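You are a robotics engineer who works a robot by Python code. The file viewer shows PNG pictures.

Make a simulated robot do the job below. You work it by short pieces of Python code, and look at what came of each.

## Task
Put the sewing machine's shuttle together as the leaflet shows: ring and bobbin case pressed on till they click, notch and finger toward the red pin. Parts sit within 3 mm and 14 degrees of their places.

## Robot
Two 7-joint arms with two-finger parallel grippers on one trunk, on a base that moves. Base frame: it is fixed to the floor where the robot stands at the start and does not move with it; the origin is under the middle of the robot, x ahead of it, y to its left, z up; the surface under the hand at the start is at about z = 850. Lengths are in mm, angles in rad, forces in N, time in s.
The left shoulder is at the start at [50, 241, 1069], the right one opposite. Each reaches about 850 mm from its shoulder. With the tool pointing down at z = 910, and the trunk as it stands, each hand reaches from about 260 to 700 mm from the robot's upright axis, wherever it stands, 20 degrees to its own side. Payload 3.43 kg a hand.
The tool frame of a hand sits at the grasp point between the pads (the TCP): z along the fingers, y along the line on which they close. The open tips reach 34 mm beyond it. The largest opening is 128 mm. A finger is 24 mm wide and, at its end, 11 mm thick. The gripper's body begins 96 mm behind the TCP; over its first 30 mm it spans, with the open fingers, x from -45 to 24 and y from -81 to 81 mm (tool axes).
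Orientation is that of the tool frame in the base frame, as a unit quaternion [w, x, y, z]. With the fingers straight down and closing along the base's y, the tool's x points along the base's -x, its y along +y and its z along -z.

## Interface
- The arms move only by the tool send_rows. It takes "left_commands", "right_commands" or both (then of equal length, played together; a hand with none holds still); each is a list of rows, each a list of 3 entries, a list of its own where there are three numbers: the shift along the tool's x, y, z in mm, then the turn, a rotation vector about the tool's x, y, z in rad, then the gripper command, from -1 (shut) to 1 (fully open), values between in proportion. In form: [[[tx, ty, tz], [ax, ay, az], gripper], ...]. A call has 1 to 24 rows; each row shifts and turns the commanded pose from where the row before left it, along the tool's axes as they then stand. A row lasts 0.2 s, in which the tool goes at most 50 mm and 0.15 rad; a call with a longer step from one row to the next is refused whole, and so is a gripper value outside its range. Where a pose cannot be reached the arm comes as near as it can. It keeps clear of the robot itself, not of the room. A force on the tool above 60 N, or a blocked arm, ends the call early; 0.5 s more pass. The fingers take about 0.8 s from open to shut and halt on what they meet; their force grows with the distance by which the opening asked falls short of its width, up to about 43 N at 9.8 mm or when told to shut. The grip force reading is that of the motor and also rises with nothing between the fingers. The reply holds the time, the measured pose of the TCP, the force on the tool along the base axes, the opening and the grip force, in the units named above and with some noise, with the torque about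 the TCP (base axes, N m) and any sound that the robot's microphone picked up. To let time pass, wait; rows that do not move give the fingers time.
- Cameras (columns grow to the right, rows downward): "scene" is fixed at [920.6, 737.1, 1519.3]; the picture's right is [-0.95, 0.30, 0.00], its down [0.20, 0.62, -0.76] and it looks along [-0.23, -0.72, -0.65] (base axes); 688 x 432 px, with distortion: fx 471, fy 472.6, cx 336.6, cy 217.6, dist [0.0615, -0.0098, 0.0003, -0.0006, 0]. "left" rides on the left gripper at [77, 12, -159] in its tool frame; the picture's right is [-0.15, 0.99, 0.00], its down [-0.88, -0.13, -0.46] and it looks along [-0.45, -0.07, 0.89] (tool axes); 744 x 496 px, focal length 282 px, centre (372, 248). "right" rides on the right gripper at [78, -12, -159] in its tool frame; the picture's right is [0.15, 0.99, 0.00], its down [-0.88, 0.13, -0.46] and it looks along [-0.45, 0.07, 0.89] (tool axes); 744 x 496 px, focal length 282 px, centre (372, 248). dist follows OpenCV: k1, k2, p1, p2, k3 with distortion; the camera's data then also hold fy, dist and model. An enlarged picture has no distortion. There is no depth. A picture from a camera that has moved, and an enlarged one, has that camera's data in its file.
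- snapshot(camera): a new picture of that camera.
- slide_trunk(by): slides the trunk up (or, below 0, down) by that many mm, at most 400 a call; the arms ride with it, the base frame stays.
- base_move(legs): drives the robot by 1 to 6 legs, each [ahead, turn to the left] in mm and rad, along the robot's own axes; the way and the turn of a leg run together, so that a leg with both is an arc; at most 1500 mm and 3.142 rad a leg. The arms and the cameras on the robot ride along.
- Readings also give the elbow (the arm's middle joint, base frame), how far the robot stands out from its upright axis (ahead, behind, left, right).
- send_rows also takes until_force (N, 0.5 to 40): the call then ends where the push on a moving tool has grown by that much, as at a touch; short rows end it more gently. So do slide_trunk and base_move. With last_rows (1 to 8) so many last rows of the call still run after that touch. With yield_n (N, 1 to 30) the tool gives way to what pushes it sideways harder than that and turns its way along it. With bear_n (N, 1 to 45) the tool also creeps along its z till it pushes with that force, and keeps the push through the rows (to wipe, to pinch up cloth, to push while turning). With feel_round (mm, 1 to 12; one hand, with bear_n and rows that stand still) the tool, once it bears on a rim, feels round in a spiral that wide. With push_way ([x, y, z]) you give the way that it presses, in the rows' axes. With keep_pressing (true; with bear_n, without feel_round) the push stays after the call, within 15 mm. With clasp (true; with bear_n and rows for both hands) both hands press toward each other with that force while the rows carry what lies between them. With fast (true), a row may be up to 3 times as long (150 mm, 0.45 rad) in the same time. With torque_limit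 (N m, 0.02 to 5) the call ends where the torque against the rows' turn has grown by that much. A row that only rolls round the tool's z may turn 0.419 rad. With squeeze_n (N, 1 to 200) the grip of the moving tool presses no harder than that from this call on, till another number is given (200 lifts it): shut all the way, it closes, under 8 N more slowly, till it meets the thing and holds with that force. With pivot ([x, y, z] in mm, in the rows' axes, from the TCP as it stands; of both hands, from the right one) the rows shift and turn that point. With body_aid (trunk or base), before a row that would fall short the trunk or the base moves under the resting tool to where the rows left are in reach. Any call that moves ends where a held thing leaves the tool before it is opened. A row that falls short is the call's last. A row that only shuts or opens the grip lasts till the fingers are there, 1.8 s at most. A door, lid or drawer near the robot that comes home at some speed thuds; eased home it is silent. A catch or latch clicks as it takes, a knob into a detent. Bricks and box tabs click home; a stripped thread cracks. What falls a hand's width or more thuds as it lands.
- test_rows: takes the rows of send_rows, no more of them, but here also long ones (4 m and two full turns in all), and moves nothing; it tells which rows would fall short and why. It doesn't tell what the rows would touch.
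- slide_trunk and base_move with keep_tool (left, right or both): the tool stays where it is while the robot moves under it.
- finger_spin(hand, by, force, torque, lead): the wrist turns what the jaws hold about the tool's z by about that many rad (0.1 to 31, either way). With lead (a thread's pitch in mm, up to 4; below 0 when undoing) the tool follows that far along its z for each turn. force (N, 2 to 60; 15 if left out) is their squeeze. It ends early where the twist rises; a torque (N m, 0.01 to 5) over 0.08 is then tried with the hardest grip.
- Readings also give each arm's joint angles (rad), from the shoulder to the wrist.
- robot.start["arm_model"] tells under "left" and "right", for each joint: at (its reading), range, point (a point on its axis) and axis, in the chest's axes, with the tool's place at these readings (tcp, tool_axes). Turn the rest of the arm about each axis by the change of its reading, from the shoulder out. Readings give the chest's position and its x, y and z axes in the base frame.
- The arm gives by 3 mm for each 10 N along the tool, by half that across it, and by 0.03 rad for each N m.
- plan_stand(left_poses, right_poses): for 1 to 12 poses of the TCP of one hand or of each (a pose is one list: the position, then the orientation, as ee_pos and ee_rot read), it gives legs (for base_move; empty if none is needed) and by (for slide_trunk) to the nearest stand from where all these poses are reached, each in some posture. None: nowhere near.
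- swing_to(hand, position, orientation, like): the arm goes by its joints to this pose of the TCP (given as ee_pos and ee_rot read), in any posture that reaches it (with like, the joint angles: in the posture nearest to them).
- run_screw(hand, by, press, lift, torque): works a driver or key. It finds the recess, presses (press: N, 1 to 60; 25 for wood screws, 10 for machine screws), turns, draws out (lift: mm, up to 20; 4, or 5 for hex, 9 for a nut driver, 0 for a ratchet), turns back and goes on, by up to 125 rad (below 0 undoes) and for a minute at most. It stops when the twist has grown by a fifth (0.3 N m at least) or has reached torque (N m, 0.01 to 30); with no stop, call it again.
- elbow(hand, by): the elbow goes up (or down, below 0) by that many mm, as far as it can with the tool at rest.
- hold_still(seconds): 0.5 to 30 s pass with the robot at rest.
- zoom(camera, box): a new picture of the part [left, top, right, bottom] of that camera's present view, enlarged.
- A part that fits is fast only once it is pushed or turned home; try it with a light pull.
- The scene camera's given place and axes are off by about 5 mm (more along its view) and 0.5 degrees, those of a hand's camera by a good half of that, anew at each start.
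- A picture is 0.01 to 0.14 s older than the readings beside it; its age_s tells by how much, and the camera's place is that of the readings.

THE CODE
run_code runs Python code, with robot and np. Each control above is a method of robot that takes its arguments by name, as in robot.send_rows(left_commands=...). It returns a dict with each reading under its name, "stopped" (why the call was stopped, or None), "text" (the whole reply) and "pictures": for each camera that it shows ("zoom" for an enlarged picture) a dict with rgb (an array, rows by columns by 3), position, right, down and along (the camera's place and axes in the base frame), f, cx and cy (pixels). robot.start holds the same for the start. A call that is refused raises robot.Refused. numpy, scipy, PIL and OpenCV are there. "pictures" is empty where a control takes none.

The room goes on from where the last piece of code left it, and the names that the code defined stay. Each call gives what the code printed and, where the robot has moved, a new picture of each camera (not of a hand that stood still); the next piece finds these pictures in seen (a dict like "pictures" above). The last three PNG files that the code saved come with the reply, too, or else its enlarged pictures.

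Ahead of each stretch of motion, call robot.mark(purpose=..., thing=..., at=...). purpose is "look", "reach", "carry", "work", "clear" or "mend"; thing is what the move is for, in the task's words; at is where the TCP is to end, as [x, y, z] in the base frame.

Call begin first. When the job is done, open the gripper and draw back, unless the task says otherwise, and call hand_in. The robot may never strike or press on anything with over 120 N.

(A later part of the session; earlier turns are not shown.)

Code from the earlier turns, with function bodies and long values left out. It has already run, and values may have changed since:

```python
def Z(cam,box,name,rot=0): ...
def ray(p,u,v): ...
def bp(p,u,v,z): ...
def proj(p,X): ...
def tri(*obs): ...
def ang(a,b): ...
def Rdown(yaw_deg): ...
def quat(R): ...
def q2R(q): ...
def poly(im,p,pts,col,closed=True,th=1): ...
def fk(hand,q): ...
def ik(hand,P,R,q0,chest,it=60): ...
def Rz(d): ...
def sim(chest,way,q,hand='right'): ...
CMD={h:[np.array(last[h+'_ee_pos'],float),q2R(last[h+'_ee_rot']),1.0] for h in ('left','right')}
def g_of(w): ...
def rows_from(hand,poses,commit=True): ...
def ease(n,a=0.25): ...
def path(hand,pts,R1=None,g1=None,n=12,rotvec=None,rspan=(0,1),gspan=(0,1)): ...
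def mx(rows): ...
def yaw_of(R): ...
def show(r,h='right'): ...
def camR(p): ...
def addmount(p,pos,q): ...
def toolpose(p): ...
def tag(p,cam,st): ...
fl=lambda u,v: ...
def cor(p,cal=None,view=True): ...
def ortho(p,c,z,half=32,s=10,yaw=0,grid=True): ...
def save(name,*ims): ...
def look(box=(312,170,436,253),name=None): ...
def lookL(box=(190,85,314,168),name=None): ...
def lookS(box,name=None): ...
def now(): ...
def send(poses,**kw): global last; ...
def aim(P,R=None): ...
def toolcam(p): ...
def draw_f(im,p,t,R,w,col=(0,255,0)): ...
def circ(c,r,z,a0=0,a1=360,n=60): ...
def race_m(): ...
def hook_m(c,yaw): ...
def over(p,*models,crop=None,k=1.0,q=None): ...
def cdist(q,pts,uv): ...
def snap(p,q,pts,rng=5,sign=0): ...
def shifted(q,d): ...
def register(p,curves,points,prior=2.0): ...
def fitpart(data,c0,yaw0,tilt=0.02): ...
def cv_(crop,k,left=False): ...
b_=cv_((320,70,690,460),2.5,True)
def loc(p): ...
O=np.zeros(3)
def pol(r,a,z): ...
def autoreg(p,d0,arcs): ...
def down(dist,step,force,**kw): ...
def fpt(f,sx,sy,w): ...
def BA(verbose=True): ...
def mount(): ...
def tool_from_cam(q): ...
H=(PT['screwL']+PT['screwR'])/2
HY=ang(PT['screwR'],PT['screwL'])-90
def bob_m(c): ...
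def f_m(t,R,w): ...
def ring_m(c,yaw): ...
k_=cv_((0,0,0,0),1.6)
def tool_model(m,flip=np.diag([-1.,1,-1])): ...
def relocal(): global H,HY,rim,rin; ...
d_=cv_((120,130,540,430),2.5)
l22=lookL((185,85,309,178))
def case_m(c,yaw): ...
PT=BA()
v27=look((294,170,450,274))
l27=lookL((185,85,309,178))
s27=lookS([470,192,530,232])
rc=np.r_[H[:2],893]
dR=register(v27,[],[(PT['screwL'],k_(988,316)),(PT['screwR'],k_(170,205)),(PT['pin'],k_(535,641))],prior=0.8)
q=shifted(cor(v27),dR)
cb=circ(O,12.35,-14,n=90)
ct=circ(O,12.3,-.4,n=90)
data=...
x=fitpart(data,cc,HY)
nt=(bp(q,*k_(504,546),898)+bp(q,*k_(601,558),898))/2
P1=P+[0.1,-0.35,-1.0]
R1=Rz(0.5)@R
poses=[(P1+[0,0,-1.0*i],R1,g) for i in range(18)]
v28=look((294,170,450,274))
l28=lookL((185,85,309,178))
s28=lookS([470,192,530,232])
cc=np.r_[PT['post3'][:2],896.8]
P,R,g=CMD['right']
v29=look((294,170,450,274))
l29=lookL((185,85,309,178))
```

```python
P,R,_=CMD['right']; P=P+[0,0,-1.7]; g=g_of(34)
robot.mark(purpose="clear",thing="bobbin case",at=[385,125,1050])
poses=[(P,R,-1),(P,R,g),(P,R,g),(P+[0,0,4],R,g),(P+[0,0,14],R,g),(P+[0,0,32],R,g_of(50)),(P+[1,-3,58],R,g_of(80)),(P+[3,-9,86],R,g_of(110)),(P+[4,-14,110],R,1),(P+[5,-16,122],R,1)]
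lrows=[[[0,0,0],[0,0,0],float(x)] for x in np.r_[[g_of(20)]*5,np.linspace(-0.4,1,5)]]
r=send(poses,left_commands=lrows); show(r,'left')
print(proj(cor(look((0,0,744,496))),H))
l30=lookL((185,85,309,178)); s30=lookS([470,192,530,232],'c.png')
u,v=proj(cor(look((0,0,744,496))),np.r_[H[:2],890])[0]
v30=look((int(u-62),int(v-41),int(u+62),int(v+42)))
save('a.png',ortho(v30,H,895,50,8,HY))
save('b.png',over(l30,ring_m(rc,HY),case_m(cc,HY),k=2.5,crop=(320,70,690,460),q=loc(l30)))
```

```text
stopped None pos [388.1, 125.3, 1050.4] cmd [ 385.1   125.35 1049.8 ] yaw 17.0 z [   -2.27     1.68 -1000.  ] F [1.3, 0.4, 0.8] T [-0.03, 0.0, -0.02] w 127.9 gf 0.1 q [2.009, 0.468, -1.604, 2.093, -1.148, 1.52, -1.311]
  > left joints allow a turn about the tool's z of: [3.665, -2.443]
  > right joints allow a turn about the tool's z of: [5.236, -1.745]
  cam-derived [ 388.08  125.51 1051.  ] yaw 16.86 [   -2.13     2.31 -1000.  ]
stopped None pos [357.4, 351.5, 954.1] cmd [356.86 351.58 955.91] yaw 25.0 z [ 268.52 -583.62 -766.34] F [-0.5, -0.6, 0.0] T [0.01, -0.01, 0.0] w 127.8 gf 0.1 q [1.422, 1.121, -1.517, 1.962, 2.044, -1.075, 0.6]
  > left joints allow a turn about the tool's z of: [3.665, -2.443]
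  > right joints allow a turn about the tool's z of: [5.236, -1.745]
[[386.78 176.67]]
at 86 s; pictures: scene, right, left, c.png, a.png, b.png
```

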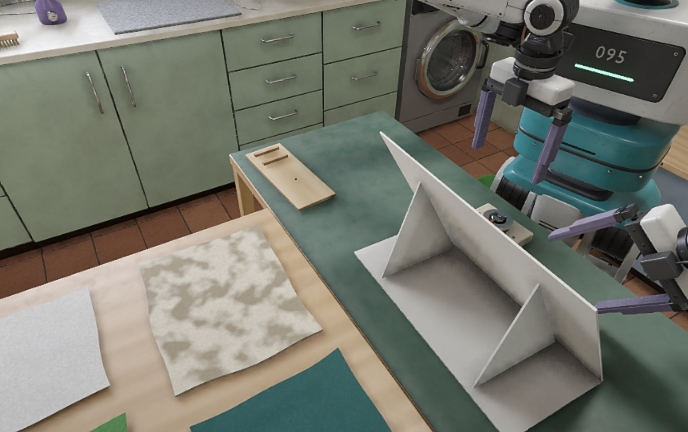

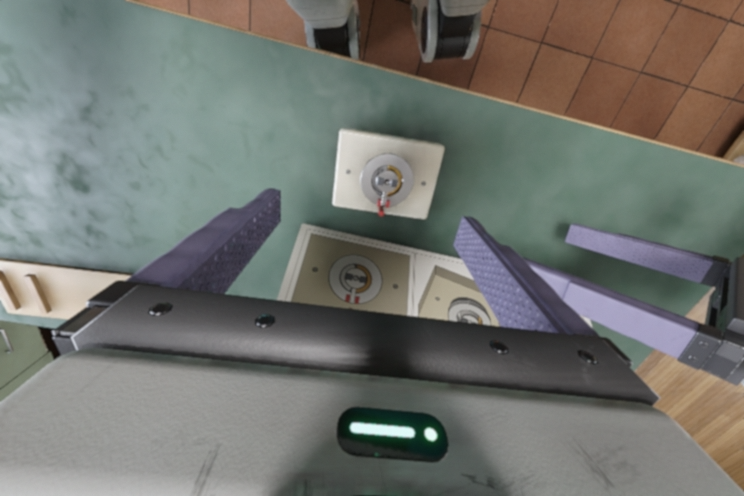

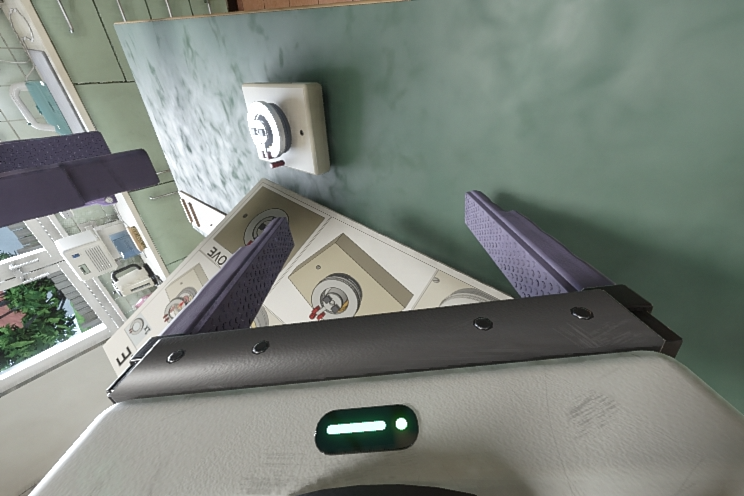

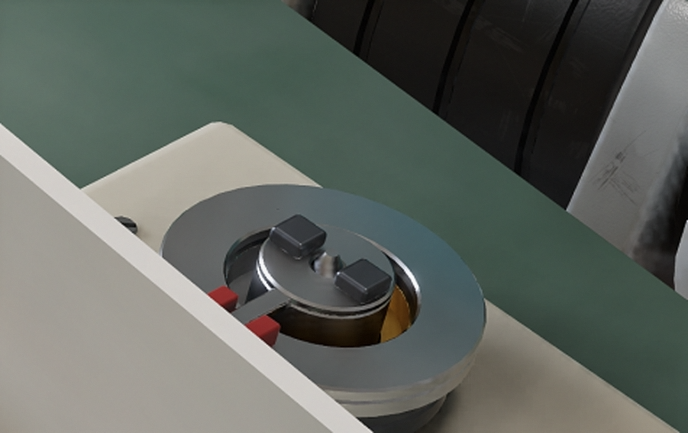

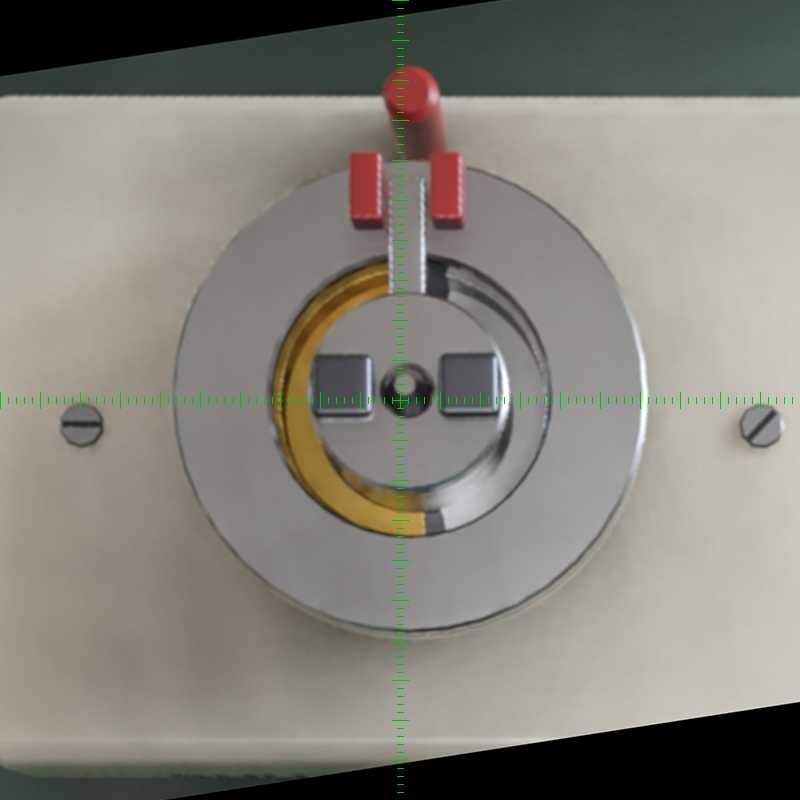

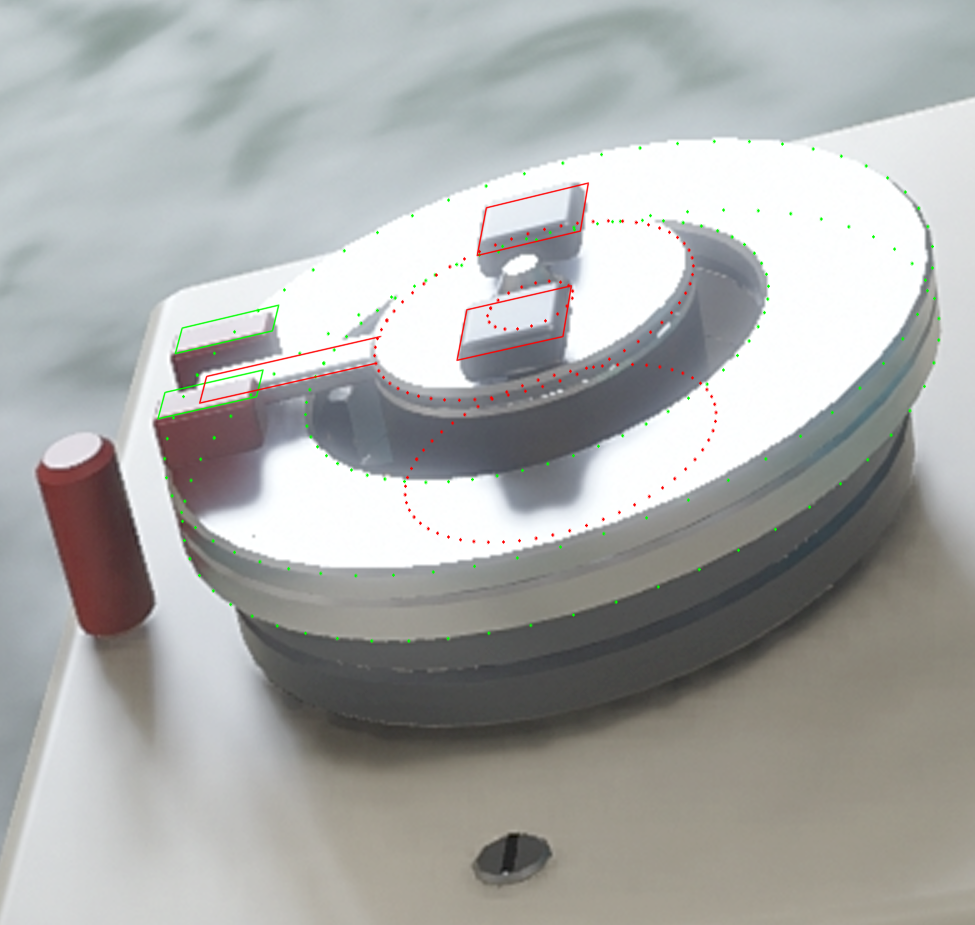

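Request:
hand_in()

```text
Handed in.
```

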